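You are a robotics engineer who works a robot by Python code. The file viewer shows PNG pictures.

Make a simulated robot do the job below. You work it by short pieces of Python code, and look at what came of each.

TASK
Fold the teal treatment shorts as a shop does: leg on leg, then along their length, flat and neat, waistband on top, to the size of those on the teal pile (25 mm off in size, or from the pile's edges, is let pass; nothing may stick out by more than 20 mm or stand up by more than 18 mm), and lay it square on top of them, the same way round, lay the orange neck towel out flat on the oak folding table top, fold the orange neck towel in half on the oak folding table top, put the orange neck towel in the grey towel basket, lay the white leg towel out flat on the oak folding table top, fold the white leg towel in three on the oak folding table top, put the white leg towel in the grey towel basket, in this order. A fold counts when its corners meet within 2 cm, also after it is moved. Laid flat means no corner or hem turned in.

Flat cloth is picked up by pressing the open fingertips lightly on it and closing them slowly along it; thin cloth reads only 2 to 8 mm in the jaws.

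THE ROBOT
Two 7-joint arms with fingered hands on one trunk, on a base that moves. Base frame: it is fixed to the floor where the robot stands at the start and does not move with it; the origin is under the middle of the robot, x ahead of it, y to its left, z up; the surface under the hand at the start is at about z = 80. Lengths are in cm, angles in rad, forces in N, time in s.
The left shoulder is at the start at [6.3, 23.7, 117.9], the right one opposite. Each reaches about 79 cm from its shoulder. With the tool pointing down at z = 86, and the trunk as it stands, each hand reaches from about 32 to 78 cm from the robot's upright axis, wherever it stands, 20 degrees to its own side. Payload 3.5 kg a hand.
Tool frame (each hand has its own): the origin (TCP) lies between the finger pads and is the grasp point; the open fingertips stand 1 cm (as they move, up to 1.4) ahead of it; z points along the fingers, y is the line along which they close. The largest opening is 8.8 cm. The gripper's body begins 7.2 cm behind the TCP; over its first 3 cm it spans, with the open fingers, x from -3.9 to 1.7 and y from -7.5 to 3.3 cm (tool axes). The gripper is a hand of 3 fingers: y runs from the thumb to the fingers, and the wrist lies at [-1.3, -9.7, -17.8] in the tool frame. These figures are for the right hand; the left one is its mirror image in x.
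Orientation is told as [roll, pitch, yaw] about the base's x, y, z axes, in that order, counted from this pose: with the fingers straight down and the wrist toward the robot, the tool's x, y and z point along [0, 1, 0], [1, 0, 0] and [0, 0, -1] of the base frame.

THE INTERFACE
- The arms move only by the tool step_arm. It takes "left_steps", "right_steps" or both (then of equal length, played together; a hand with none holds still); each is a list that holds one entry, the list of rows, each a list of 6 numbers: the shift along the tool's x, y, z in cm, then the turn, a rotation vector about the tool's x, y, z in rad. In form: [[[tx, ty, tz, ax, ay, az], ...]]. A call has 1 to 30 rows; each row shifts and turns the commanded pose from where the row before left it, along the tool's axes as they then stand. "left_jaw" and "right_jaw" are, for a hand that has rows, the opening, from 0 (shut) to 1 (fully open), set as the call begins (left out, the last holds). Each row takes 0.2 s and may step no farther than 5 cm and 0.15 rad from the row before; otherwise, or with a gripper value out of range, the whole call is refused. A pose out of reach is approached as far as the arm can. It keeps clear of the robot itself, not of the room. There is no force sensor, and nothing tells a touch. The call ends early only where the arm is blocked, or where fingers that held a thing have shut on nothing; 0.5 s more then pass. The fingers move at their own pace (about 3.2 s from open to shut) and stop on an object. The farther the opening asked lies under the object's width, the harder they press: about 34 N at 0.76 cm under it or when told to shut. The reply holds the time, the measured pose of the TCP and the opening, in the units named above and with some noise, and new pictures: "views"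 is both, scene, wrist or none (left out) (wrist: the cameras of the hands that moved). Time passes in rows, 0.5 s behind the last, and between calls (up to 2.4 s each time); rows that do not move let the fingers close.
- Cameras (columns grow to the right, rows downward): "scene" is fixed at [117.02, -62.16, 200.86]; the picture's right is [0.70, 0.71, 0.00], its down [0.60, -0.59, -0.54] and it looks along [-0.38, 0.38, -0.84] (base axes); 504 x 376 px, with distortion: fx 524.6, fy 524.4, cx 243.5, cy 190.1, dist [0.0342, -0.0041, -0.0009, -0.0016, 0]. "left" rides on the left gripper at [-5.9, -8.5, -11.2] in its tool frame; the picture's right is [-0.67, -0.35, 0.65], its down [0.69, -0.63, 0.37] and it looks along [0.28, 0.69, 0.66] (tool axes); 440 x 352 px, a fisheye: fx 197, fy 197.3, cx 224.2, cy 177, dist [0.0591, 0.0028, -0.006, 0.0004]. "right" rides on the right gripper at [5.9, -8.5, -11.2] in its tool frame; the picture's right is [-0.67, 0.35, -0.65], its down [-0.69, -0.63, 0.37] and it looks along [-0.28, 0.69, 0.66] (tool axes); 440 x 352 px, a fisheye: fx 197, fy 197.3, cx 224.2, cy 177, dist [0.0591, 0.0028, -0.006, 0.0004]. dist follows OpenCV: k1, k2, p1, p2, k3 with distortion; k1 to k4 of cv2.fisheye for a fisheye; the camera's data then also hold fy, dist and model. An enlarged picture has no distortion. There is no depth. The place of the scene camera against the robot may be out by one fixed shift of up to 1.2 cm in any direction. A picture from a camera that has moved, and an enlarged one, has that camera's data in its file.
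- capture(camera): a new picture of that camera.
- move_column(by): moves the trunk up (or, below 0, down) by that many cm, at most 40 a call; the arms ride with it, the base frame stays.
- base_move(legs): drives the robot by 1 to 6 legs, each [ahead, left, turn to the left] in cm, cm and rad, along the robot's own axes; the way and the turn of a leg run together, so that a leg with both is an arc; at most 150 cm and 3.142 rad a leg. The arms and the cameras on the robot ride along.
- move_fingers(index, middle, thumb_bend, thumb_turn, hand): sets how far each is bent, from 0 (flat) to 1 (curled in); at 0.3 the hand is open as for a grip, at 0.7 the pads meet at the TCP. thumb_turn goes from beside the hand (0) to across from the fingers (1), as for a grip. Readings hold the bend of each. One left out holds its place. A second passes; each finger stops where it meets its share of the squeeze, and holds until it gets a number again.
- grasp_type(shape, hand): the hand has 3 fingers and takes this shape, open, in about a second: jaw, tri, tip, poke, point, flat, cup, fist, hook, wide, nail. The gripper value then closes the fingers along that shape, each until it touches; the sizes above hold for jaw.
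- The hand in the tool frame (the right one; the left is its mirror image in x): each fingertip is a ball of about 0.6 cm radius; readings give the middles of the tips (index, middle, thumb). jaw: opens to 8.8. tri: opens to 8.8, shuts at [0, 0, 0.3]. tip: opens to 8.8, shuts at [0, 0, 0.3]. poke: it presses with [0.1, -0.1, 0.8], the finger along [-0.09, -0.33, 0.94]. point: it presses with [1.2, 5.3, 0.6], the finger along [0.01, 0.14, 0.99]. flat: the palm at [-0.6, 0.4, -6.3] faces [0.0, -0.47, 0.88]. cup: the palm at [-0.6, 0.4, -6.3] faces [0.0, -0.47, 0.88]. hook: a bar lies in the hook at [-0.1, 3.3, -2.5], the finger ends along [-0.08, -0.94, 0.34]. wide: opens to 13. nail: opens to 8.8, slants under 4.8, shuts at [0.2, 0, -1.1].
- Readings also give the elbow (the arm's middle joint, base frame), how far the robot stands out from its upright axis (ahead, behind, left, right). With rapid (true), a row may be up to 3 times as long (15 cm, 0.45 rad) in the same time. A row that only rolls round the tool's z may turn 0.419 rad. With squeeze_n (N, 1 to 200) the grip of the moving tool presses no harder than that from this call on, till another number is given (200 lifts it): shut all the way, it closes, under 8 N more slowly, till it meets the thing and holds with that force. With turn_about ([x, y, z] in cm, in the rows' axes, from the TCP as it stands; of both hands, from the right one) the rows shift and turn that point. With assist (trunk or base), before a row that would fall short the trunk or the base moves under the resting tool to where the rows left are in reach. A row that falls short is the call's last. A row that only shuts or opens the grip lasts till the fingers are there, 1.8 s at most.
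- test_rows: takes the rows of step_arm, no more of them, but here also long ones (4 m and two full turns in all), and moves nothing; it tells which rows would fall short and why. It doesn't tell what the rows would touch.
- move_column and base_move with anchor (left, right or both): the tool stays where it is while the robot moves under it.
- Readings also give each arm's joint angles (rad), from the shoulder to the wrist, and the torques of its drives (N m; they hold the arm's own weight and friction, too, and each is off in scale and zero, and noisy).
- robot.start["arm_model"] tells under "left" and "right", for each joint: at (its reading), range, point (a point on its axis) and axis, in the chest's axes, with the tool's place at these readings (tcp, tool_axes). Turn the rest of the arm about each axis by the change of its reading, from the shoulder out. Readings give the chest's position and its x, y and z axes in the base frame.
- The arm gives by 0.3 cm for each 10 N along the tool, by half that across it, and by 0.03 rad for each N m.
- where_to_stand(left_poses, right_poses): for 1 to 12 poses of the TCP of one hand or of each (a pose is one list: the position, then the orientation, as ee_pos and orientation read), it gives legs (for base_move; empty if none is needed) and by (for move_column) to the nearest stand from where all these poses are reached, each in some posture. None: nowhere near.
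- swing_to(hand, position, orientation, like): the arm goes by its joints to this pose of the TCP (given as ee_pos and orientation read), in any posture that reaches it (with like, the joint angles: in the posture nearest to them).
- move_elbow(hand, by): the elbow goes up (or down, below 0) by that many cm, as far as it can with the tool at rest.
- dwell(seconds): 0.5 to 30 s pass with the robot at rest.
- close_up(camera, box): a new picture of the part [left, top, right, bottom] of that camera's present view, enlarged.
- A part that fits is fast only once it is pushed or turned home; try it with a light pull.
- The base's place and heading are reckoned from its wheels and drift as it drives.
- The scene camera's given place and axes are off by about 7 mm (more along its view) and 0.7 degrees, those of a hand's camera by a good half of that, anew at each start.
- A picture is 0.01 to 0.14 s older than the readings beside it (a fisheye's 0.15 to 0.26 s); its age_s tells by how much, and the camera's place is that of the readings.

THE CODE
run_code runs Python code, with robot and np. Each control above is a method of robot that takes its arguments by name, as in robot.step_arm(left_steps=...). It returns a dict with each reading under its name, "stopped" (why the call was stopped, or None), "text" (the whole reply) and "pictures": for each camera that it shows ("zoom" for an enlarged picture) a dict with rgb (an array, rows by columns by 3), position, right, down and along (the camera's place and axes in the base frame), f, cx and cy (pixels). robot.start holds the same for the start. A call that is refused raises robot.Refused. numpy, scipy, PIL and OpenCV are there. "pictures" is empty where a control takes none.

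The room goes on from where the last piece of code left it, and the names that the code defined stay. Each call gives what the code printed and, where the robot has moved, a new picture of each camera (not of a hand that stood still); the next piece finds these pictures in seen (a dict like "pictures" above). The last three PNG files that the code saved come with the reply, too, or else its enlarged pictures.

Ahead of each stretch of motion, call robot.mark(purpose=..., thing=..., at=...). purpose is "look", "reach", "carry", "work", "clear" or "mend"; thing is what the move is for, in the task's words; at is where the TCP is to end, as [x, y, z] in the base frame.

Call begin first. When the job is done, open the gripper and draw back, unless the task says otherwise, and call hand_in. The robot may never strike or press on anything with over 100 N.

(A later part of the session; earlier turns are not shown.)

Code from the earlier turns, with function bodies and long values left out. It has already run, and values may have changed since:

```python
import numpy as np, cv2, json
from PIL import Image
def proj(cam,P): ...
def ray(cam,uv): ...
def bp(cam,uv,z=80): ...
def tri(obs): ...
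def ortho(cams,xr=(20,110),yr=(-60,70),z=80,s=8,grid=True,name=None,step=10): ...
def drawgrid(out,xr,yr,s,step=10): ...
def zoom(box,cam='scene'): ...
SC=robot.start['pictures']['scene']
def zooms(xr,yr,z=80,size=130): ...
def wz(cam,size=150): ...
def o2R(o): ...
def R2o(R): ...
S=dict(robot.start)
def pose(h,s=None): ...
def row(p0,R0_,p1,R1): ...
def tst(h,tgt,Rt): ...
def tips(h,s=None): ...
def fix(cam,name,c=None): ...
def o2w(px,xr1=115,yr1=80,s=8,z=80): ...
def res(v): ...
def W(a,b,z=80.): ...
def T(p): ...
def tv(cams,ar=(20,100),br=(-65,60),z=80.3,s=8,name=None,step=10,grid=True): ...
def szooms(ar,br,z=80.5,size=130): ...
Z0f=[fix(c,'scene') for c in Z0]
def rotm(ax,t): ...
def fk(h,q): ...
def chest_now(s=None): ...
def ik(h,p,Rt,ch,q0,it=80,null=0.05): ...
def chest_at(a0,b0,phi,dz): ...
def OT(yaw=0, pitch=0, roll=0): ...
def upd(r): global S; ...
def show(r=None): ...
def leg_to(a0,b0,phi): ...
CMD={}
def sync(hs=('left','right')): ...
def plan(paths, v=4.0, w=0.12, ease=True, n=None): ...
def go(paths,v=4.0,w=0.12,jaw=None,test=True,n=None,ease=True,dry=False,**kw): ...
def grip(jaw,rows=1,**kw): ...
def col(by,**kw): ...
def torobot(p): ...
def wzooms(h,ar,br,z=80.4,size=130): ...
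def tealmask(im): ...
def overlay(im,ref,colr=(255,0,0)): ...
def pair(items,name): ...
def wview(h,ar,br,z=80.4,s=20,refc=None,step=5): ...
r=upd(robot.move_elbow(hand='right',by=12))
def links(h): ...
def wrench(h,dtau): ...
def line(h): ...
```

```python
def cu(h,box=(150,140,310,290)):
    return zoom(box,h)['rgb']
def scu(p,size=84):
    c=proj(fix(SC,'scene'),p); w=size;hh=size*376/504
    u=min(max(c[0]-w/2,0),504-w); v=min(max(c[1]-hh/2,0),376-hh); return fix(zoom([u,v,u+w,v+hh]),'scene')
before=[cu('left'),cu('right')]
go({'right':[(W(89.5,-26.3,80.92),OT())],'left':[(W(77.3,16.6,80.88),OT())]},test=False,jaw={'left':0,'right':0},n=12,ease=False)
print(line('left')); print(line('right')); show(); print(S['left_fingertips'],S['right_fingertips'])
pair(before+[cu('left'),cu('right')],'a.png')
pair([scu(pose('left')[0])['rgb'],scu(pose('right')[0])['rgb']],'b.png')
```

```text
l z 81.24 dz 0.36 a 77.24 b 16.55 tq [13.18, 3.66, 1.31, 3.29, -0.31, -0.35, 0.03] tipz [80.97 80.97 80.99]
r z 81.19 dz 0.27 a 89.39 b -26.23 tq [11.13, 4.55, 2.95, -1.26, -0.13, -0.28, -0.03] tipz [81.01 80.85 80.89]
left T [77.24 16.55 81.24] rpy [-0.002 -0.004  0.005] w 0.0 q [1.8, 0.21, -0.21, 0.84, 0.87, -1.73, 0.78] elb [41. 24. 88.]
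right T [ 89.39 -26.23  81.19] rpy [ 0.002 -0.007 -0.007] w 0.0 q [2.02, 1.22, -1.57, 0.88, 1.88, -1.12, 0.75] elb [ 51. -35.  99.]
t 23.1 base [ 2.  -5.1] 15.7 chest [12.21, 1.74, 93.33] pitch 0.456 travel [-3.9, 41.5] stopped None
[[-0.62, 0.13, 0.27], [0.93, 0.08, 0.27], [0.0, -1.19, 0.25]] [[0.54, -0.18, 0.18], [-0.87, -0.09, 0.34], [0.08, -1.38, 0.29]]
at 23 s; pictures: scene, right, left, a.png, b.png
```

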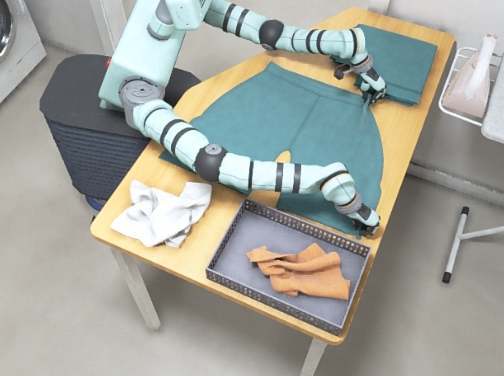

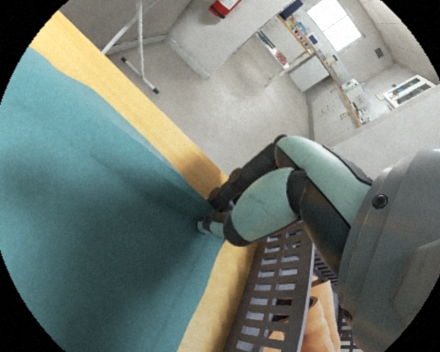

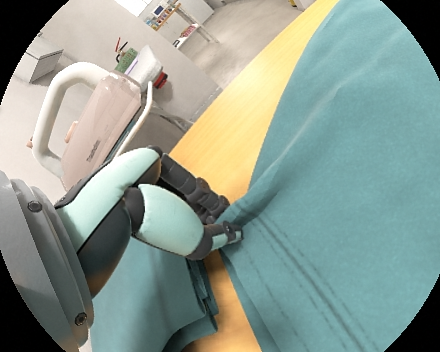

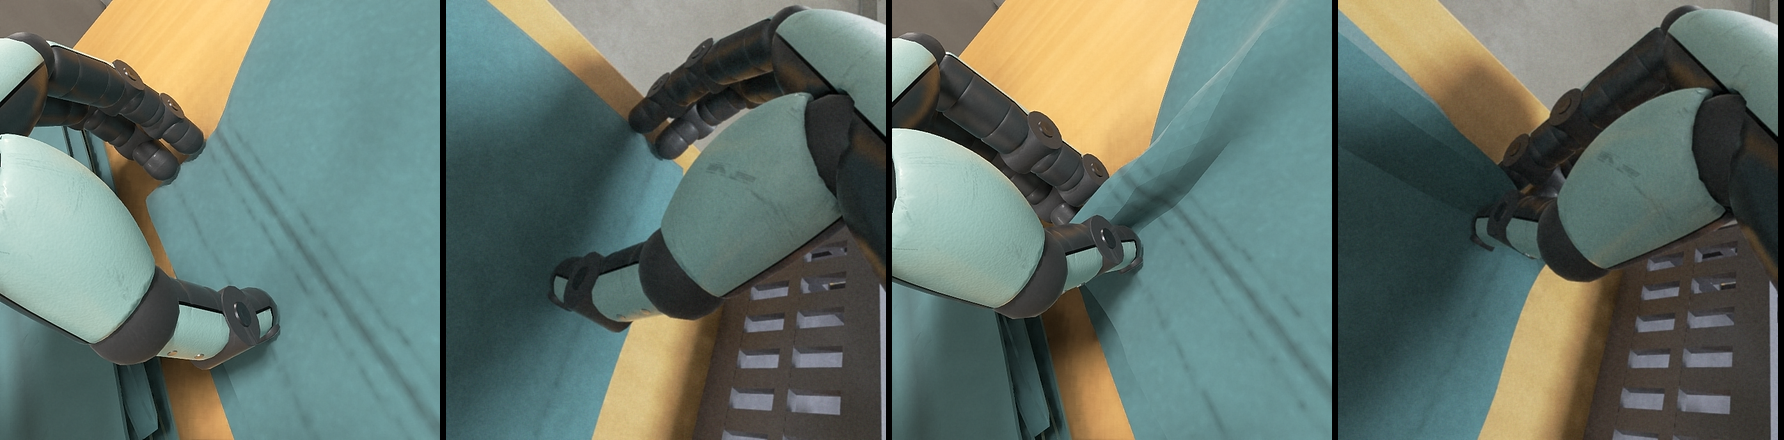

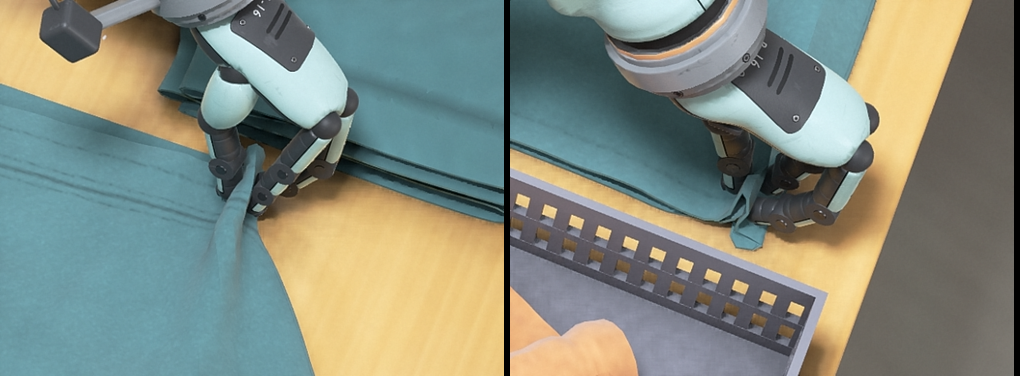

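```python
robot.mark(purpose='work',thing='teal treatment shorts',at=W(35,-26.3,82.5).tolist())
go({'right':[(W(87.6,-26.3,86),OT()),(W(80,-26.3,95),OT())],'left':[(W(75.8,16.6,84.5),OT()),(W(71.3,16.6,89.8),OT())]},v=1.8); show()
def sview(ar=(20,100),br=(-65,60),z=80.4,s=9,name='a.png',ref=None,step=10,size=130):
    global ZS
    ZS=szooms(ar,br,z,size); im=tv(ZS,ar,br,z,s,grid=False)
    if ref is not None: im=overlay(im,tv(ref,ar,br,z,s,grid=False))
    im=drawgrid(im,ar,br,s,step)
    if name: Image.fromarray(im).save(name)
    return im
_=sview(ref=Z0f)
pair([scu(pose('left')[0])['rgb'],scu(pose('right')[0])['rgb']],'b.png')
```

```text
left T [71.25 16.6  89.89] rpy [-0.002 -0.002  0.007] w 0.0 q [1.8, 0.21, -0.08, 1.2, 1.09, -2.28, 1.08] elb [41. 24. 88.]
right T [ 79.91 -26.27  94.99] rpy [ 0.002 -0.005 -0.007] w 0.0 q [2.33, 1.51, -1.56, 1.34, 1.95, -1.53, 1.08] elb [ 45. -41. 105.]
t 26.4 base [ 2.  -5.1] 15.7 chest [12.31, 1.75, 93.38] pitch 0.456 travel [-3.9, 41.5] stopped None
at 26 s; pictures: scene, right, left, a.png, b.png
```

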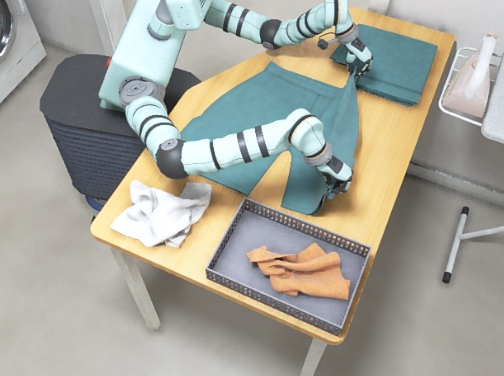

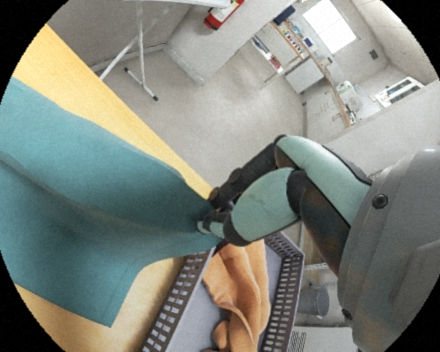

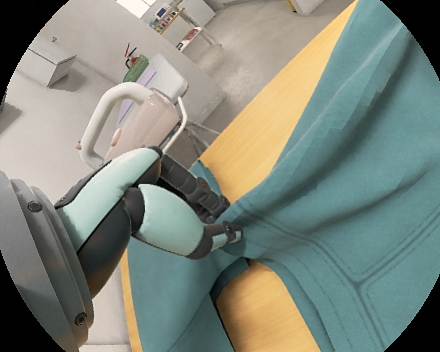

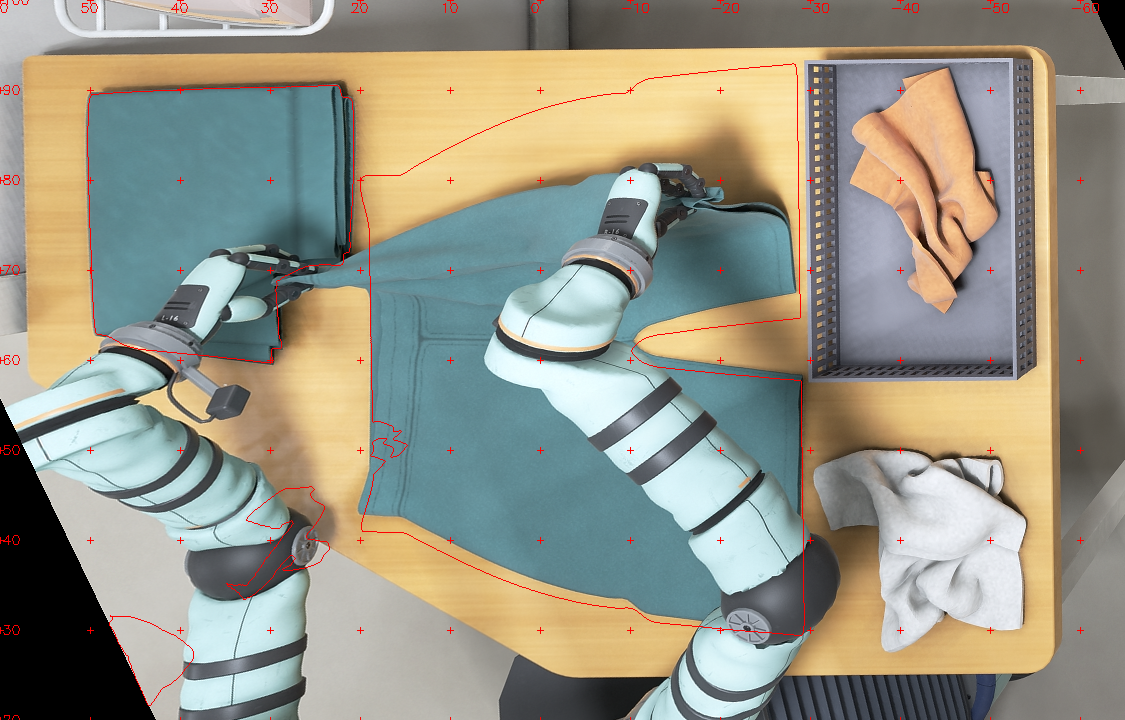

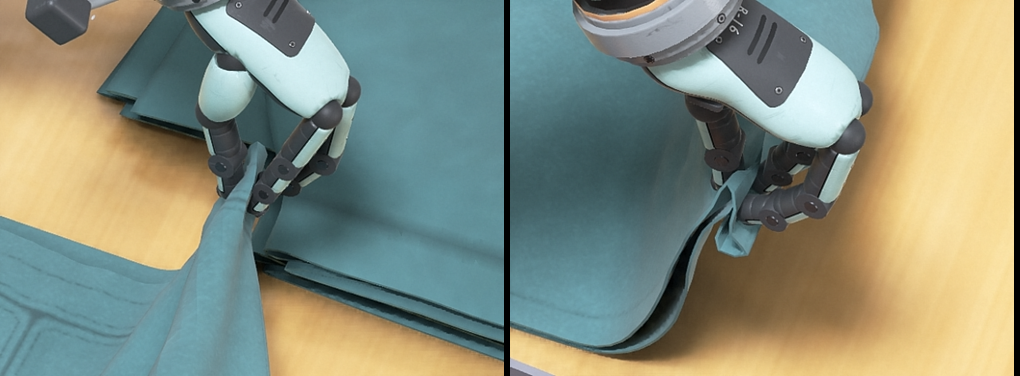

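```python
L=leg_to(-10,-5.1,15.7); L[2]=0.; print(L)
r=upd(robot.base_move(legs=[L])); sync(); show()
col(17,anchor='both'); show()
_=sview(ref=Z0f)
```

```text
[-11.579413553387505, 3.2056743895232827, 0.0]
left T [58.83 16.92 89.78] rpy [-0.002 -0.002  0.012] w 0.0 q [1.8, 0.21, -0.08, 1.2, 1.09, -2.27, 1.08] elb [29. 24. 88.]
right T [ 67.75 -25.87  94.9 ] rpy [ 0.    -0.003 -0.002] w 0.0 q [2.33, 1.51, -1.56, 1.33, 1.95, -1.53, 1.08] elb [ 33. -41. 105.]
t 28.3 base [-10.7  -5.3] 15.7 chest [0.66, -2.34, 93.37] pitch 0.456 travel [-3.9, 41.5] stopped None
left T [58.98 16.92 89.66] rpy [-0.002  0.     0.012] w 0.0 q [1.47, 0.11, -0.34, 0.52, 0.78, -1.24, 0.55] elb [ 20.  21. 107.]
right T [ 67.77 -25.87  94.81] rpy [ 0.002 -0.003 -0.002] w 0.0 q [1.68, 1.13, -1.71, 1.04, 1.77, -0.91, 0.91] elb [ 31. -37. 118.]
t 31.6 base [-10.7  -5.3] 15.7 chest [-6.14, -7.15, 113.01] pitch 0.166 travel [-20.9, 24.5] stopped None
at 32 s; pictures: scene, right, left, a.png
```

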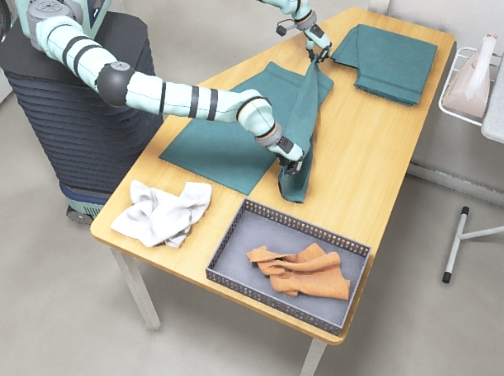

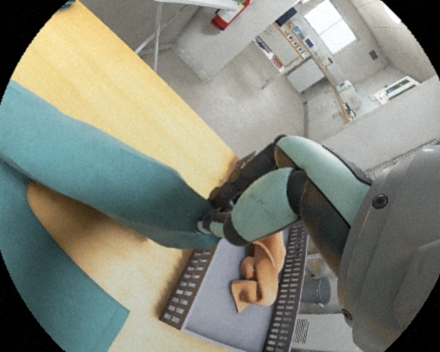

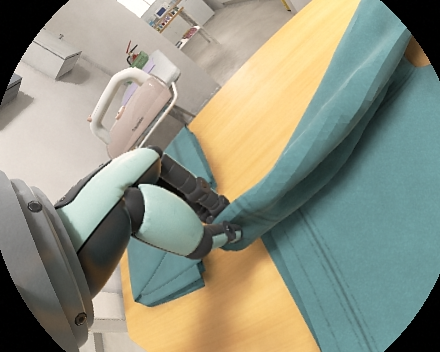

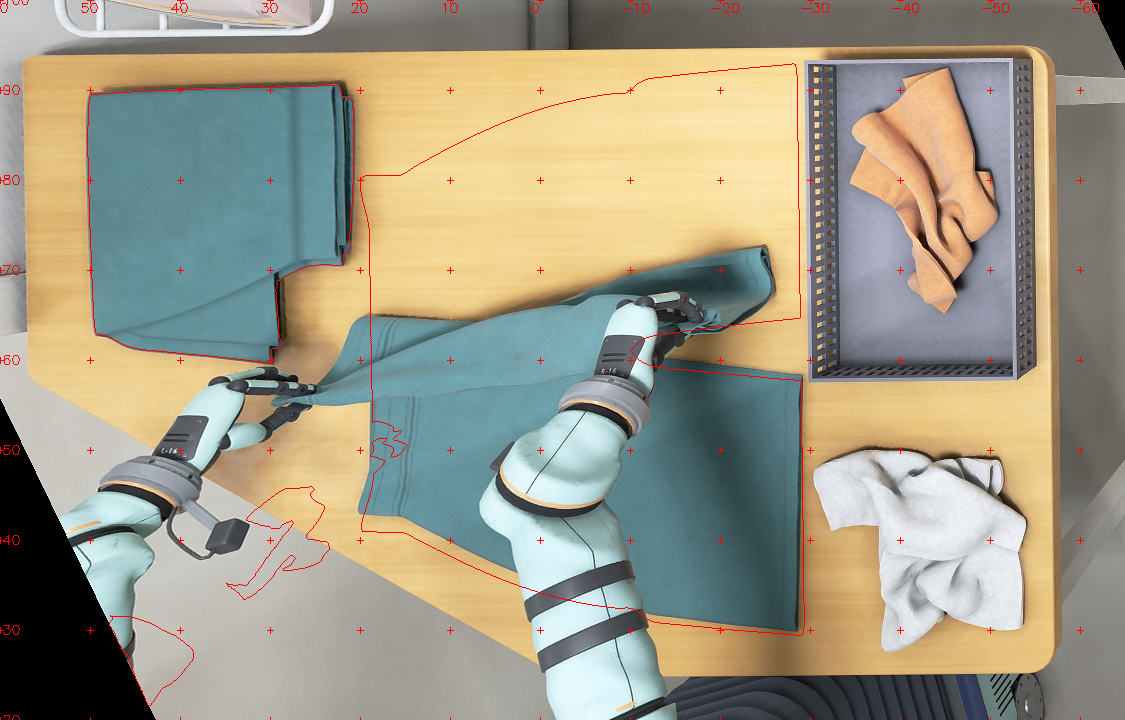

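```python
sync()
go({'right':[(W(64,-25.5,104),OT(0,-.15)),(W(52,-25.7,102),OT(0,-.3)),(W(42.5,-26,94),OT(0,-.45)),(W(37,-26.2,85),OT(0,-.55))],
    'left':[(W(58,16.8,92.3),OT(0,-.15)),(W(54.5,16.8,91),OT(0,-.3)),(W(51,16.8,87.8),OT(0,-.45)),(W(49,16.8,84.3),OT(0,-.55))]},v=2.6); show()
_=sview((20,80),(-40,35),80.8,14,ref=Z0f,step=5)
pair([scu(pose('left')[0])['rgb'],scu(pose('right')[0])['rgb']],'b.png')
```

```text
left T [48.66 16.8  84.42] rpy [-0.    -0.548 -0.002] w 0.0 q [0.68, 0.29, -0.51, 1.6, 0.18, -0.95, 0.86] elb [ 5. 29. 89.]
right T [ 36.89 -26.09  85.04] rpy [ 0.    -0.552  0.003] w 0.0 q [-0.26, 0.48, -0.04, 2.46, 0.05, -1.12, 1.04] elb [ -4. -43.  88.]
t 37.7 base [-10.7  -5.3] 15.7 chest [-6.54, -7.31, 113.2] pitch 0.161 travel [-20.9, 24.5] stopped None
at 38 s; pictures: scene, right, left, a.png, b.png
```

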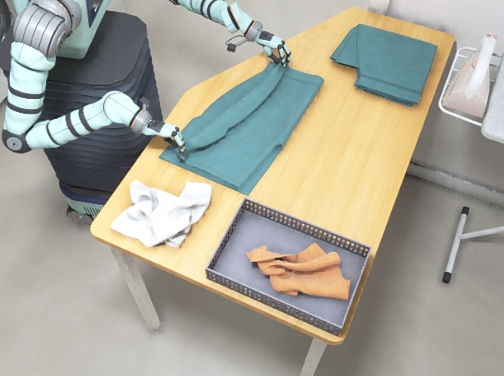

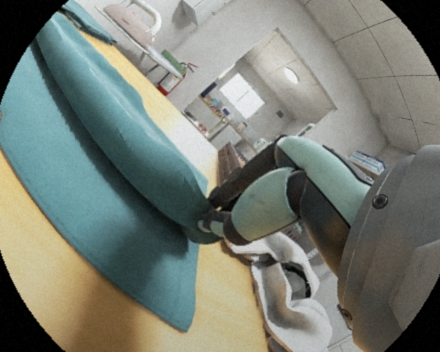

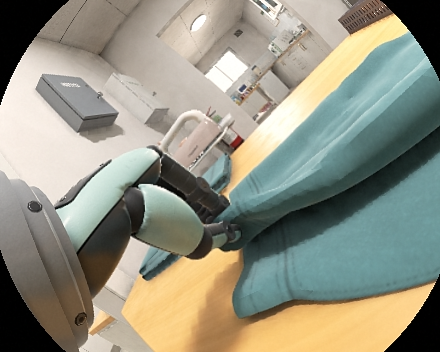

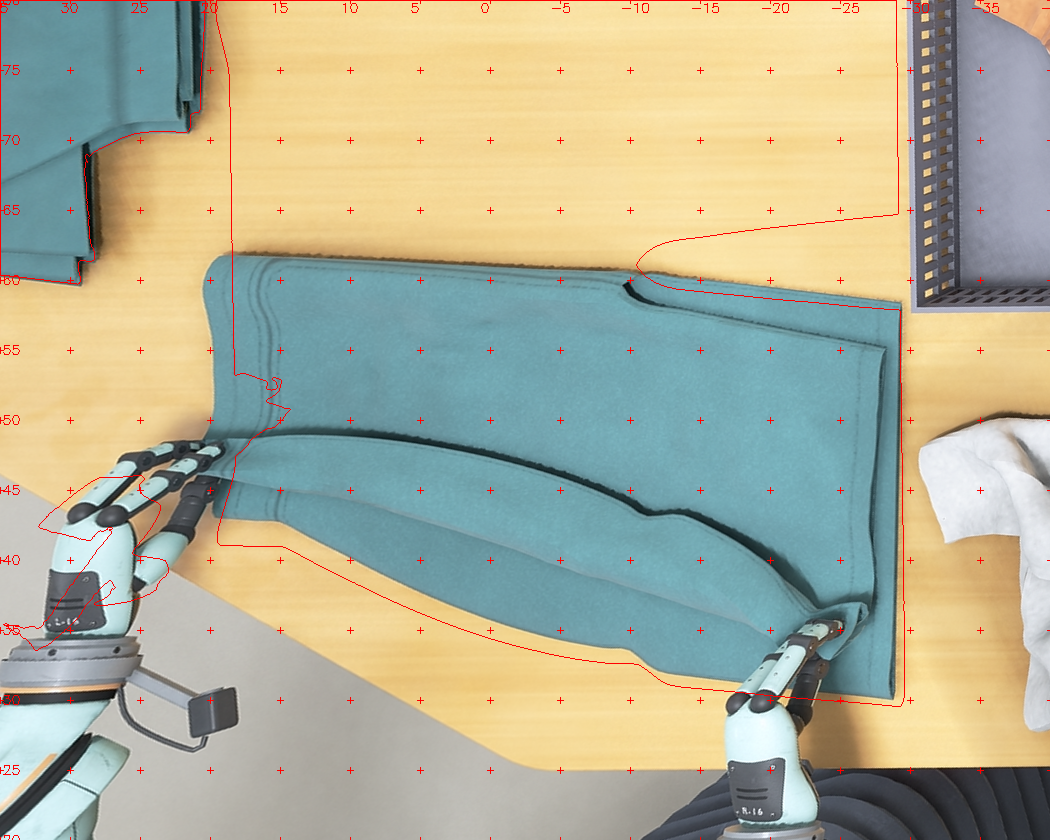

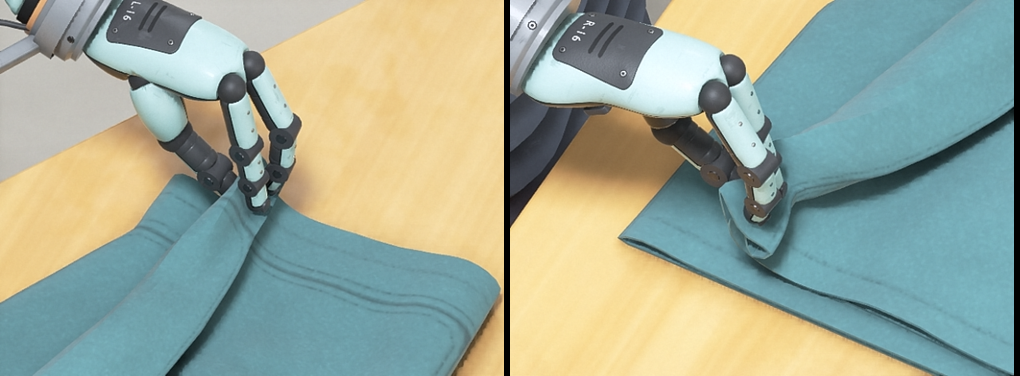

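```python
robot.mark(purpose='mend',thing='teal treatment shorts',at=W(38,-26.2,83).tolist())
go({'right':[(W(47,-25.9,96),OT(0,-.45)),(W(58,-25.5,104),OT(0,-.3)),(W(63.5,-25.5,104.8),OT(0,-.25))],
    'left':[(W(53,16.8,88.5),OT(0,-.45)),(W(59,16.8,92),OT(0,-.3)),(W(62,16.8,92.5),OT(0,-.25))]},v=3); show()
A=sview((45,80),(-40,35),80.8,12,ref=Z0f,step=5,name=None)
go({'right':[(W(60,-25.6,102),OT(0,-.3)),(W(50,-26,93.5),OT(0,-.42))],
    'left':[(W(60,16.8,91.3),OT(0,-.3)),(W(55,16.8,88),OT(0,-.42))]},v=2); show()
B=sview((35,70),(-40,35),80.8,12,ref=Z0f,step=5,name=None)
Image.fromarray(np.vstack([A,B])).save('a.png')
```

```text
left T [61.9  16.81 92.69] rpy [ 0.    -0.253  0.   ] w 0.0 q [1.39, 0.16, -0.42, 0.69, 0.67, -1.02, 0.58] elb [ 19.  23. 105.]
right T [ 63.38 -25.51 104.95] rpy [-0.002 -0.251  0.   ] w 0.0 q [0.98, 0.72, 0.09, 1.53, 0.96, -1.87, 0.92] elb [ 29. -35. 101.]
t 41.6 base [-10.7  -5.3] 15.7 chest [-6.23, -7.2, 113.19] pitch 0.164 travel [-20.9, 24.5] stopped None
left T [54.83 16.84 88.1 ] rpy [-0.003 -0.422  0.003] w 0.0 q [0.96, 0.26, -0.49, 1.33, 0.43, -1.06, 0.81] elb [12. 28. 94.]
right T [ 49.9  -26.04  93.56] rpy [ 0.    -0.417  0.   ] w 0.0 q [0.33, 0.62, 0.13, 2.19, 0.68, -1.66, 1.03] elb [ 15. -41.  89.]
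t 45.3 base [-10.7  -5.3] 15.7 chest [-6.37, -7.25, 113.16] pitch 0.163 travel [-20.9, 24.5] stopped None
at 45 s; pictures: scene, right, left, a.png
```

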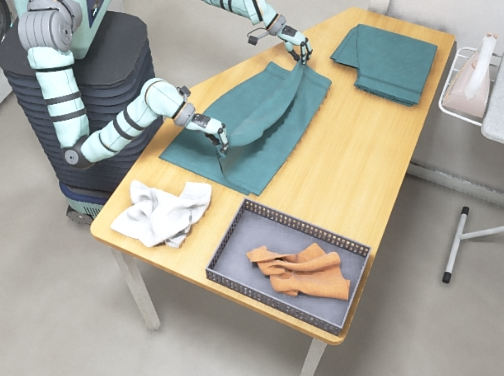

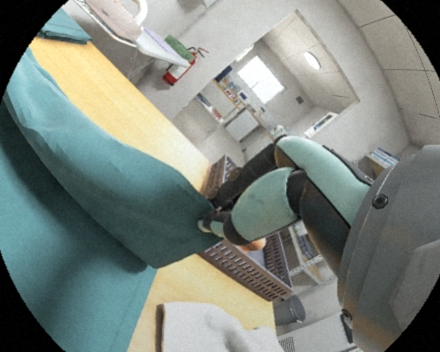

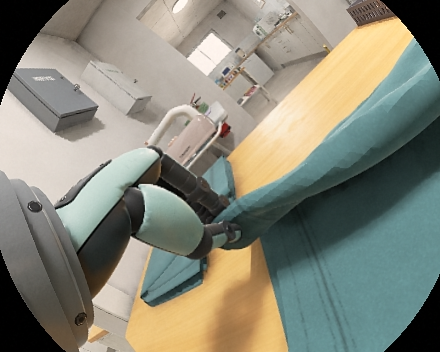

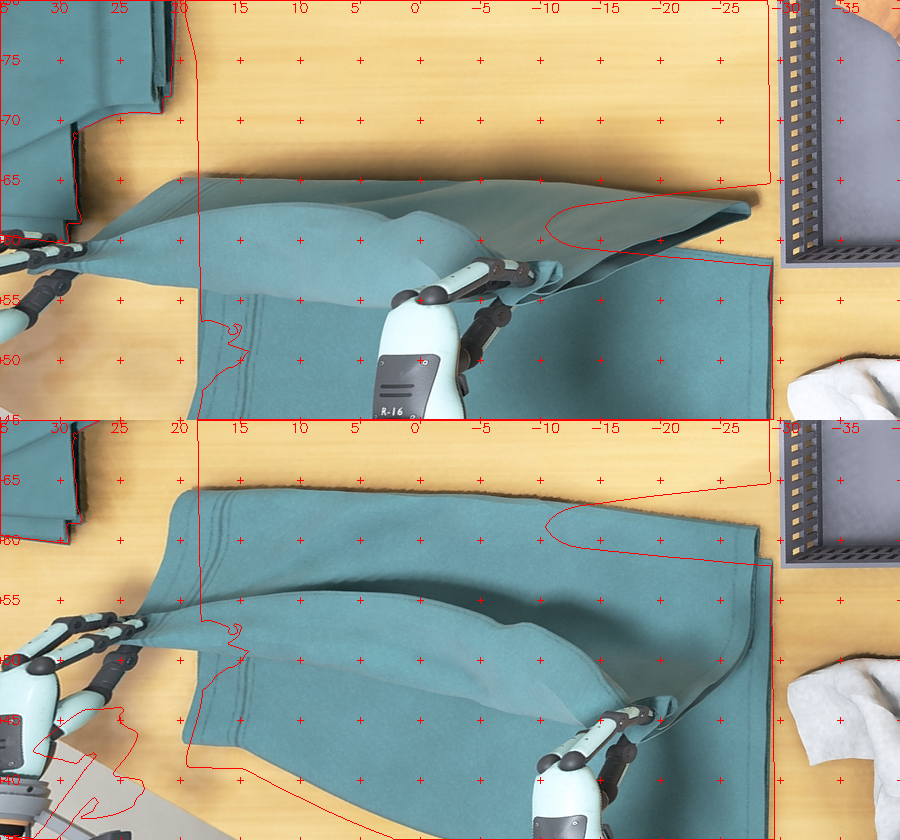

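```python
robot.mark(purpose='work',thing='teal treatment shorts',at=W(37,-26.2,83).tolist())
go({'right':[(W(42.5,-26.3,87),OT(0,-.5)),(W(38,-26.4,83.3),OT(0,-.55))],
    'left':[(W(52,16.6,85),OT(0,-.5)),(W(50.3,16.5,83.3),OT(0,-.55))]},v=2); show()
_=sview((20,72),(-40,35),81,14,ref=Z0f,step=5)
```

```text
left T [50.03 16.5  83.39] rpy [ 0.002 -0.546  0.   ] w 0.0 q [0.72, 0.27, -0.52, 1.51, 0.15, -0.89, 0.87] elb [ 6. 28. 89.]
right T [ 37.85 -26.39  83.39] rpy [-0.005 -0.553  0.001] w 0.0 q [-0.26, 0.47, -0.04, 2.39, 0.0, -1.05, 1.02] elb [ -4. -42.  87.]
t 47.7 base [-10.7  -5.3] 15.7 chest [-6.51, -7.3, 113.18] pitch 0.161 travel [-20.9, 24.5] stopped None
at 48 s; pictures: scene, right, left, a.png
```

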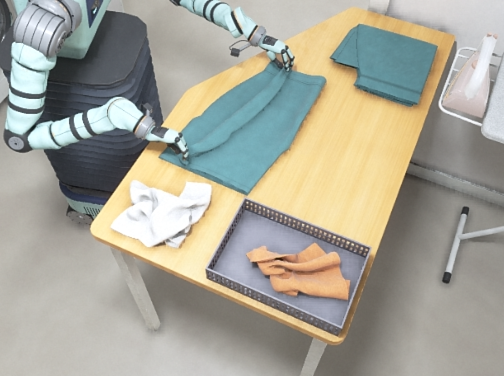

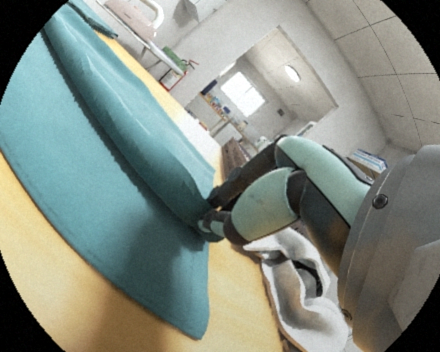

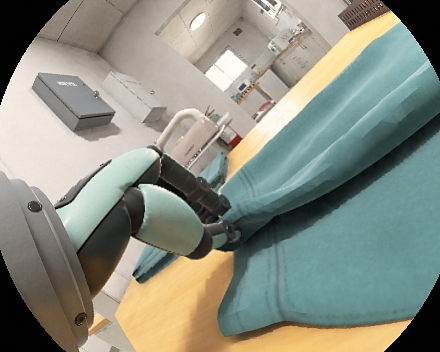

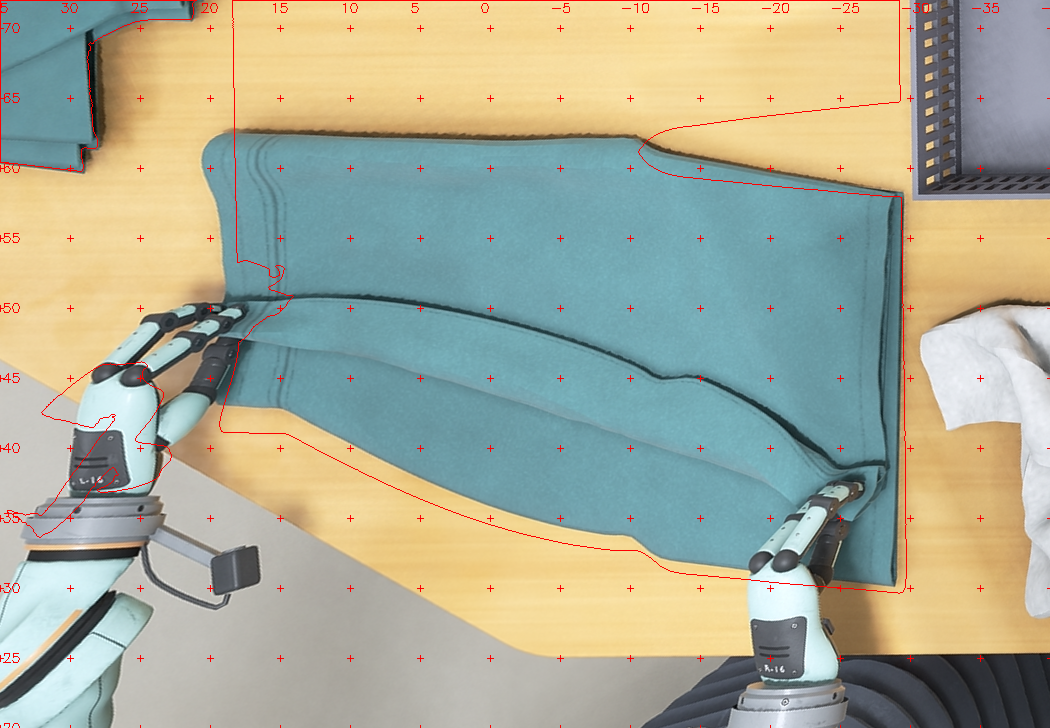

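```python
robot.mark(purpose='clear',thing='teal treatment shorts',at=W(30,-26.4,89).tolist())
grip({'left':.5,'right':.5},rows=1); show()
A=[scu(pose('left')[0])['rgb'],scu(pose('right')[0])['rgb']]
pair(A,'b.png')
_=sview((20,72),(-40,35),81,14,ref=Z0f,step=5)
```

```text
left T [50.07 16.56 83.41] rpy [ 0.002 -0.546  0.   ] w 4.41 q [0.72, 0.27, -0.52, 1.51, 0.14, -0.89, 0.87] elb [ 6. 28. 89.]
right T [ 37.87 -26.44  83.39] rpy [-0.005 -0.553  0.001] w 4.41 q [-0.26, 0.47, -0.04, 2.39, 0.01, -1.05, 1.02] elb [ -4. -42.  87.]
t 48.9 base [-10.7  -5.3] 15.7 chest [-6.5, -7.3, 113.18] pitch 0.162 travel [-20.9, 24.5] stopped None
at 49 s; pictures: scene, right, left, b.png, a.png
```

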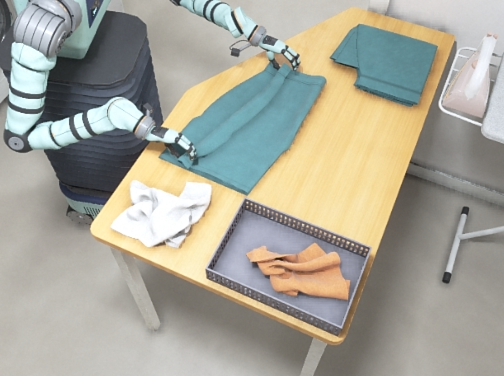

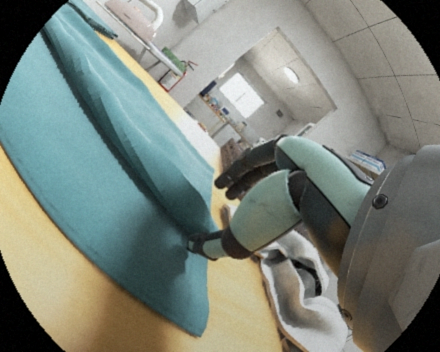

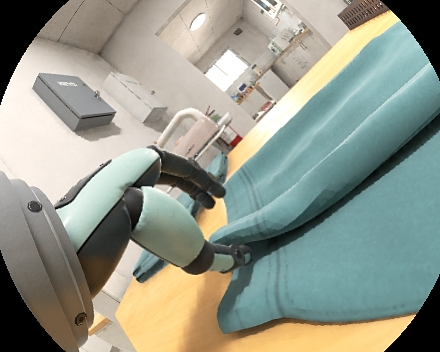

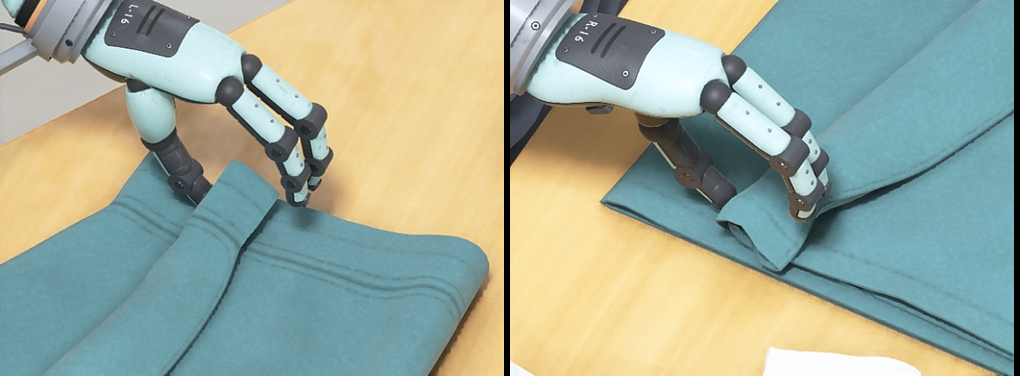

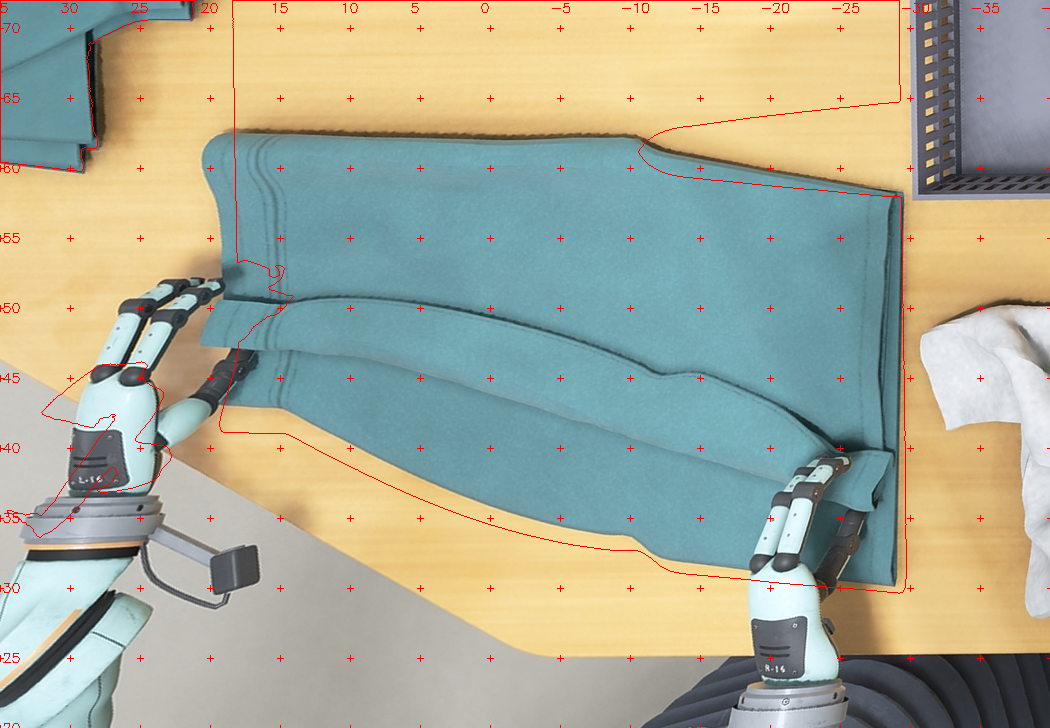

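```python
def at_tip(a,b,z,R,y,zt=0.3): # TCP pose that puts the tool point (0,y,zt) at the table point
    return (W(a,b,z)-R@np.array([0,y,zt]),R)
robot.mark(purpose='mend',thing='teal treatment shorts',at=W(27,-25,83).tolist())
Rp=OT(0,.25)
P={'left':[at_tip(52.5,16.5,84,OT(0,-.25),3.7),at_tip(53,16.3,81.7,Rp,3.7)],
   'right':[at_tip(41,-26.2,84,OT(0,-.25),3.7),at_tip(43.2,-26,81.7,Rp,3.7)]}
P2={'left':[at_tip(49,16,81.6,Rp,3.7),at_tip(42,14.5,81.7,Rp,3.7)],
   'right':[at_tip(38,-25.6,81.6,Rp,3.7),at_tip(30,-24,81.7,Rp,3.7)]}
go({h:P[h]+P2[h] for h in P},dry=True)
```

```text
TEST 13 right hand would fall short: row 13 (row 13: joint 4 at its end (1 is at the shoulder); short by 1.8 cm and 0.0 rad; another posture of the arm reaches the last pose; with assist the robot looks for a place from which the rows are in reach)
left fingertips at the last pose, as now bent (base frame): [[34.0, 26.8, 82.0], [33.5, 28.1, 82.0], [28.6, 25.5, 83.5]]
right fingertips at the last pose, as now bent (base frame): [[35.2, -12.5, 81.9], [35.7, -13.9, 81.9], [30.2, -14.8, 83.4]]
at 49 s; pictures: scene
```

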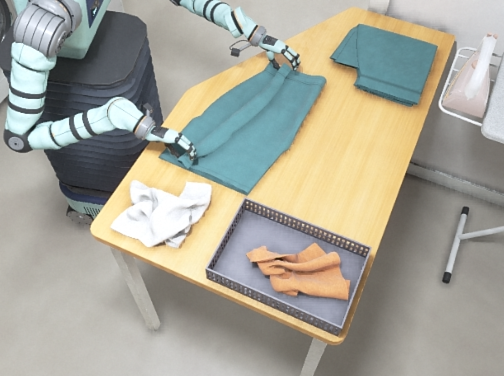

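```python
col(7,anchor='both')
go(P,v=1.5,jaw={'left':.7,'right':.7}); show(); print(line('left')); print(line('right'))
pair([scu(pose('left')[0])['rgb'],scu(pose('right')[0])['rgb']],'b.png')
pair([cu('left',(100,110,320,290)),cu('right',(120,110,340,290))],'a.png')
```

```text
left T [49.6  16.27 82.95] rpy [-0.007  0.244 -0.002] w 6.0 q [1.29, 0.02, -0.51, 0.29, 0.91, -1.13, 0.44] elb [ 17.  19. 111.]
right T [ 39.65 -25.98  82.94] rpy [0.002 0.25  0.   ] w 6.04 q [0.19, 0.49, 0.01, 1.9, 0.99, -1.96, 1.1] elb [ 10. -39.  94.]
t 53.1 base [-10.7  -5.3] 15.7 chest [-8.32, -8.59, 120.39] pitch 0.085 travel [-27.9, 17.5] stopped None
l z 82.95 dz 0.04 a 49.60 b 16.27 tq [15.27, 2.5, 0.87, 4.21, -0.16, 0.13, 0.15] tipz [81.77 81.79 83.71]
r z 82.94 dz 0.03 a 39.65 b -25.98 tq [7.13, 6.54, 3.33, 4.34, -0.1, 0.17, -0.03] tipz [81.76 81.66 83.66]
at 53 s; pictures: scene, right, left, b.png, a.png
```

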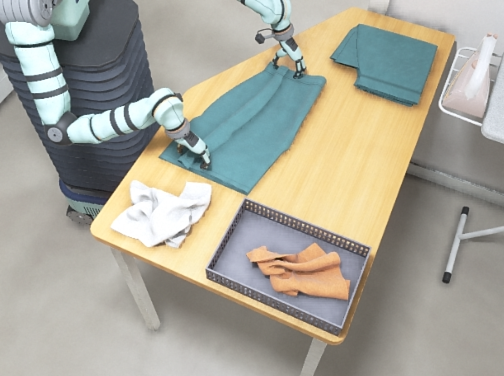

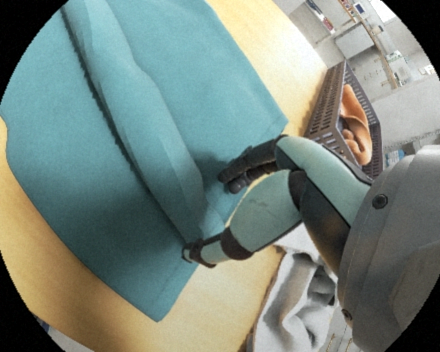

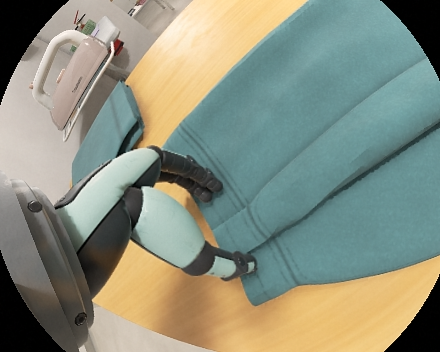

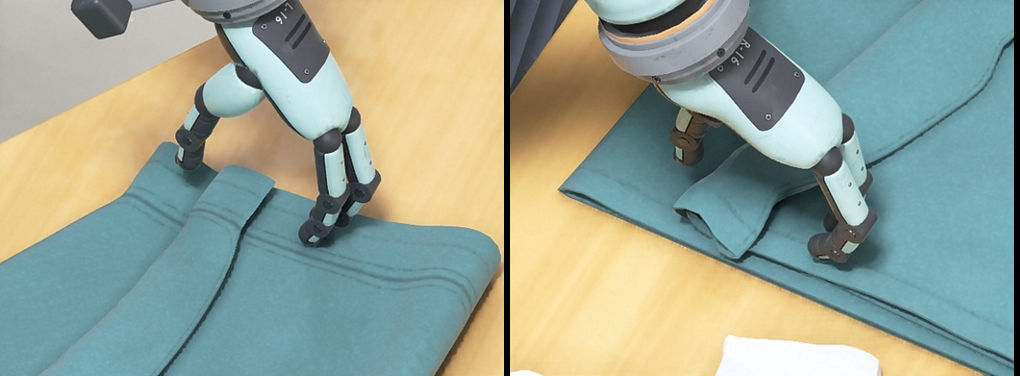

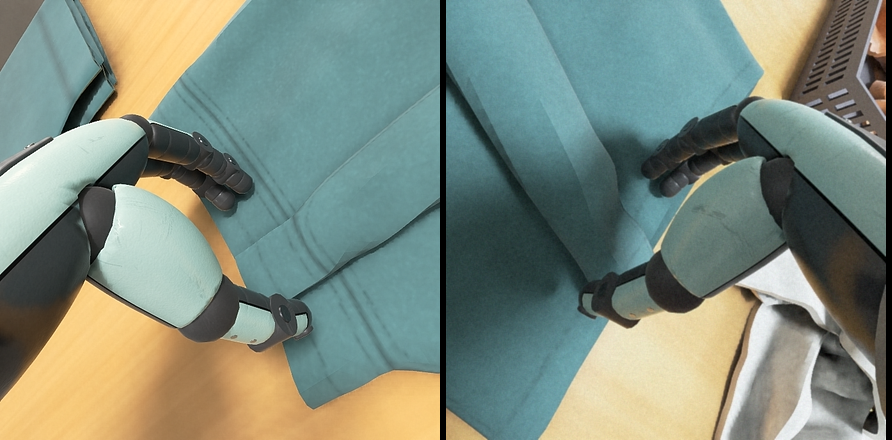

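```python
P2={'left':[at_tip(50.5,16.2,81.45,Rp,3.7),at_tip(46,15.5,81.5,Rp,3.7),at_tip(42,14.5,81.7,Rp,3.7)],
   'right':[at_tip(40.5,-25.9,81.45,Rp,3.7),at_tip(35,-25,81.5,Rp,3.7),at_tip(30,-24,81.7,Rp,3.7)]}
go(P2,v=1.3); show()
pair([scu(pose('left')[0])['rgb'],scu(pose('right')[0])['rgb']],'b.png')
_=sview((20,72),(-40,35),81,14,ref=Z0f,step=5)
```

```text
left T [38.48 14.45 82.95] rpy [-0.005  0.246 -0.002] w 6.0 q [0.77, 0.23, -0.57, 1.38, 0.93, -1.72, 0.98] elb [ 7. 27. 99.]
right T [ 26.47 -24.01  82.94] rpy [ 0.002  0.25  -0.002] w 6.04 q [-0.14, 0.41, -0.09, 2.34, 0.91, -2.08, 1.26] elb [ -1. -40.  93.]
t 56.3 base [-10.7  -5.3] 15.7 chest [-8.38, -8.63, 120.37] pitch 0.085 travel [-27.9, 17.5] stopped None
at 56 s; pictures: scene, right, left, b.png, a.png
```

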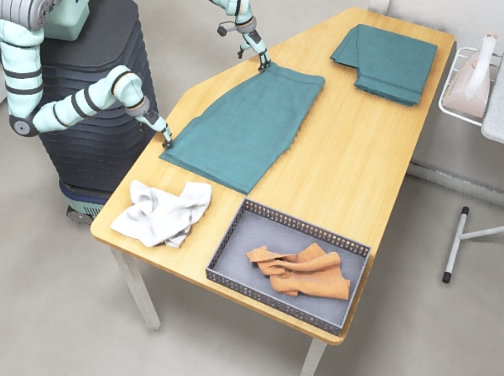

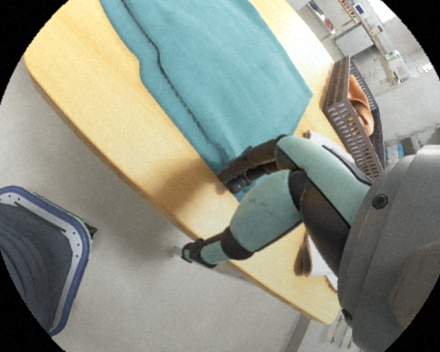

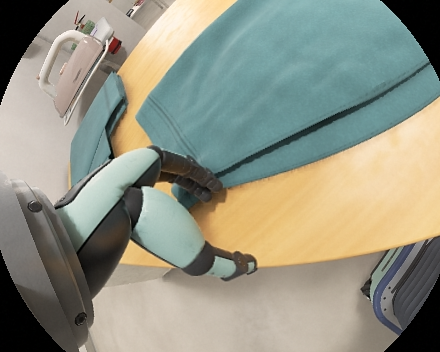

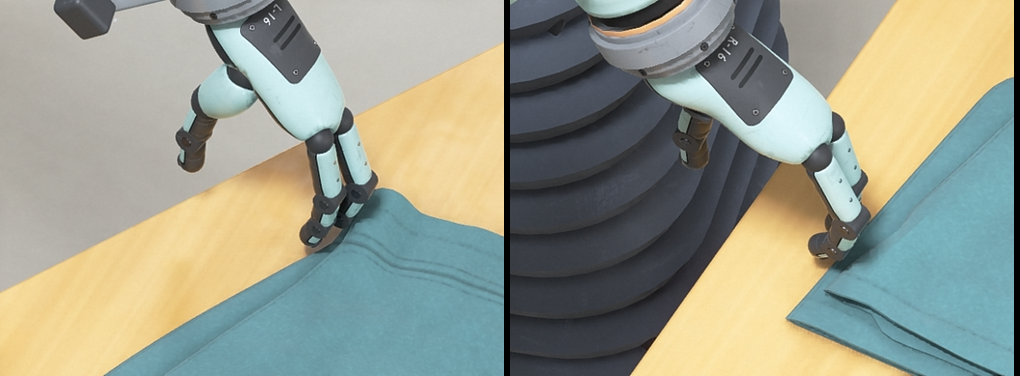

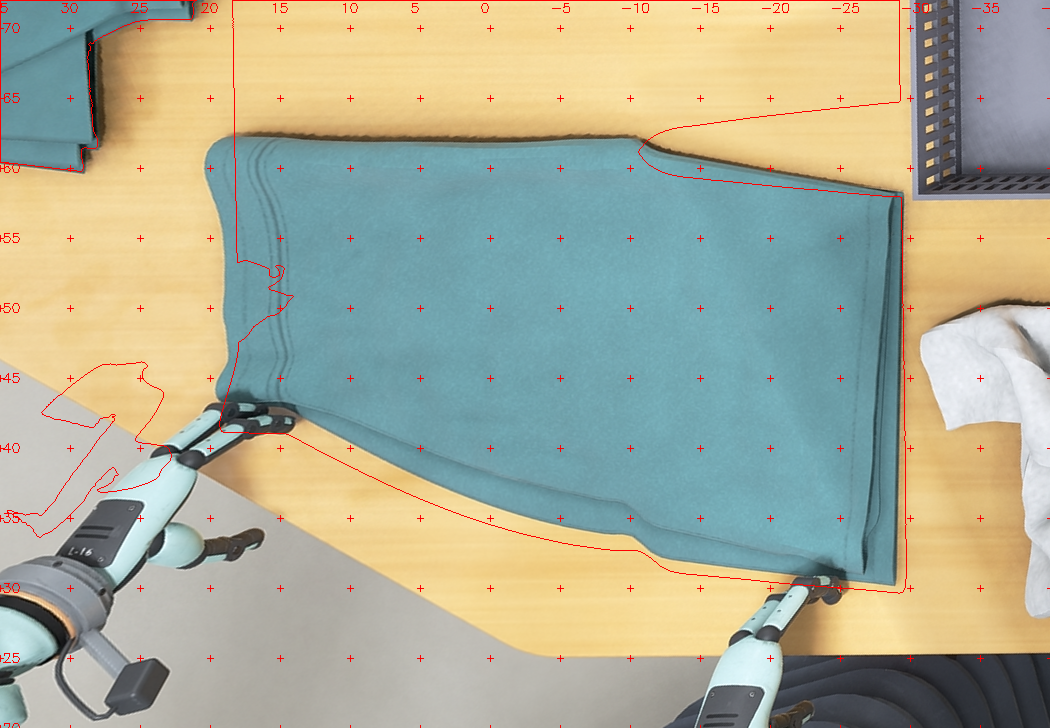

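```python
l1=zoom([110,90,290,234],'left')['rgb']; l2=zoom([200,0,440,200],'left')['rgb']; r1=zoom([90,0,330,200],'right')['rgb']
pair([l1,l2,r1],'a.png')
pair([wview('left',(25,70),(-32,26),81,11),wview('right',(25,70),(-32,26),81,11)],'b.png')
z=zoom([150,50,340,200]); Image.fromarray(z['rgb']).resize((1008,752),Image.LANCZOS).save('c.png')
```

```text
at 56 s; pictures: a.png, b.png, c.png
```

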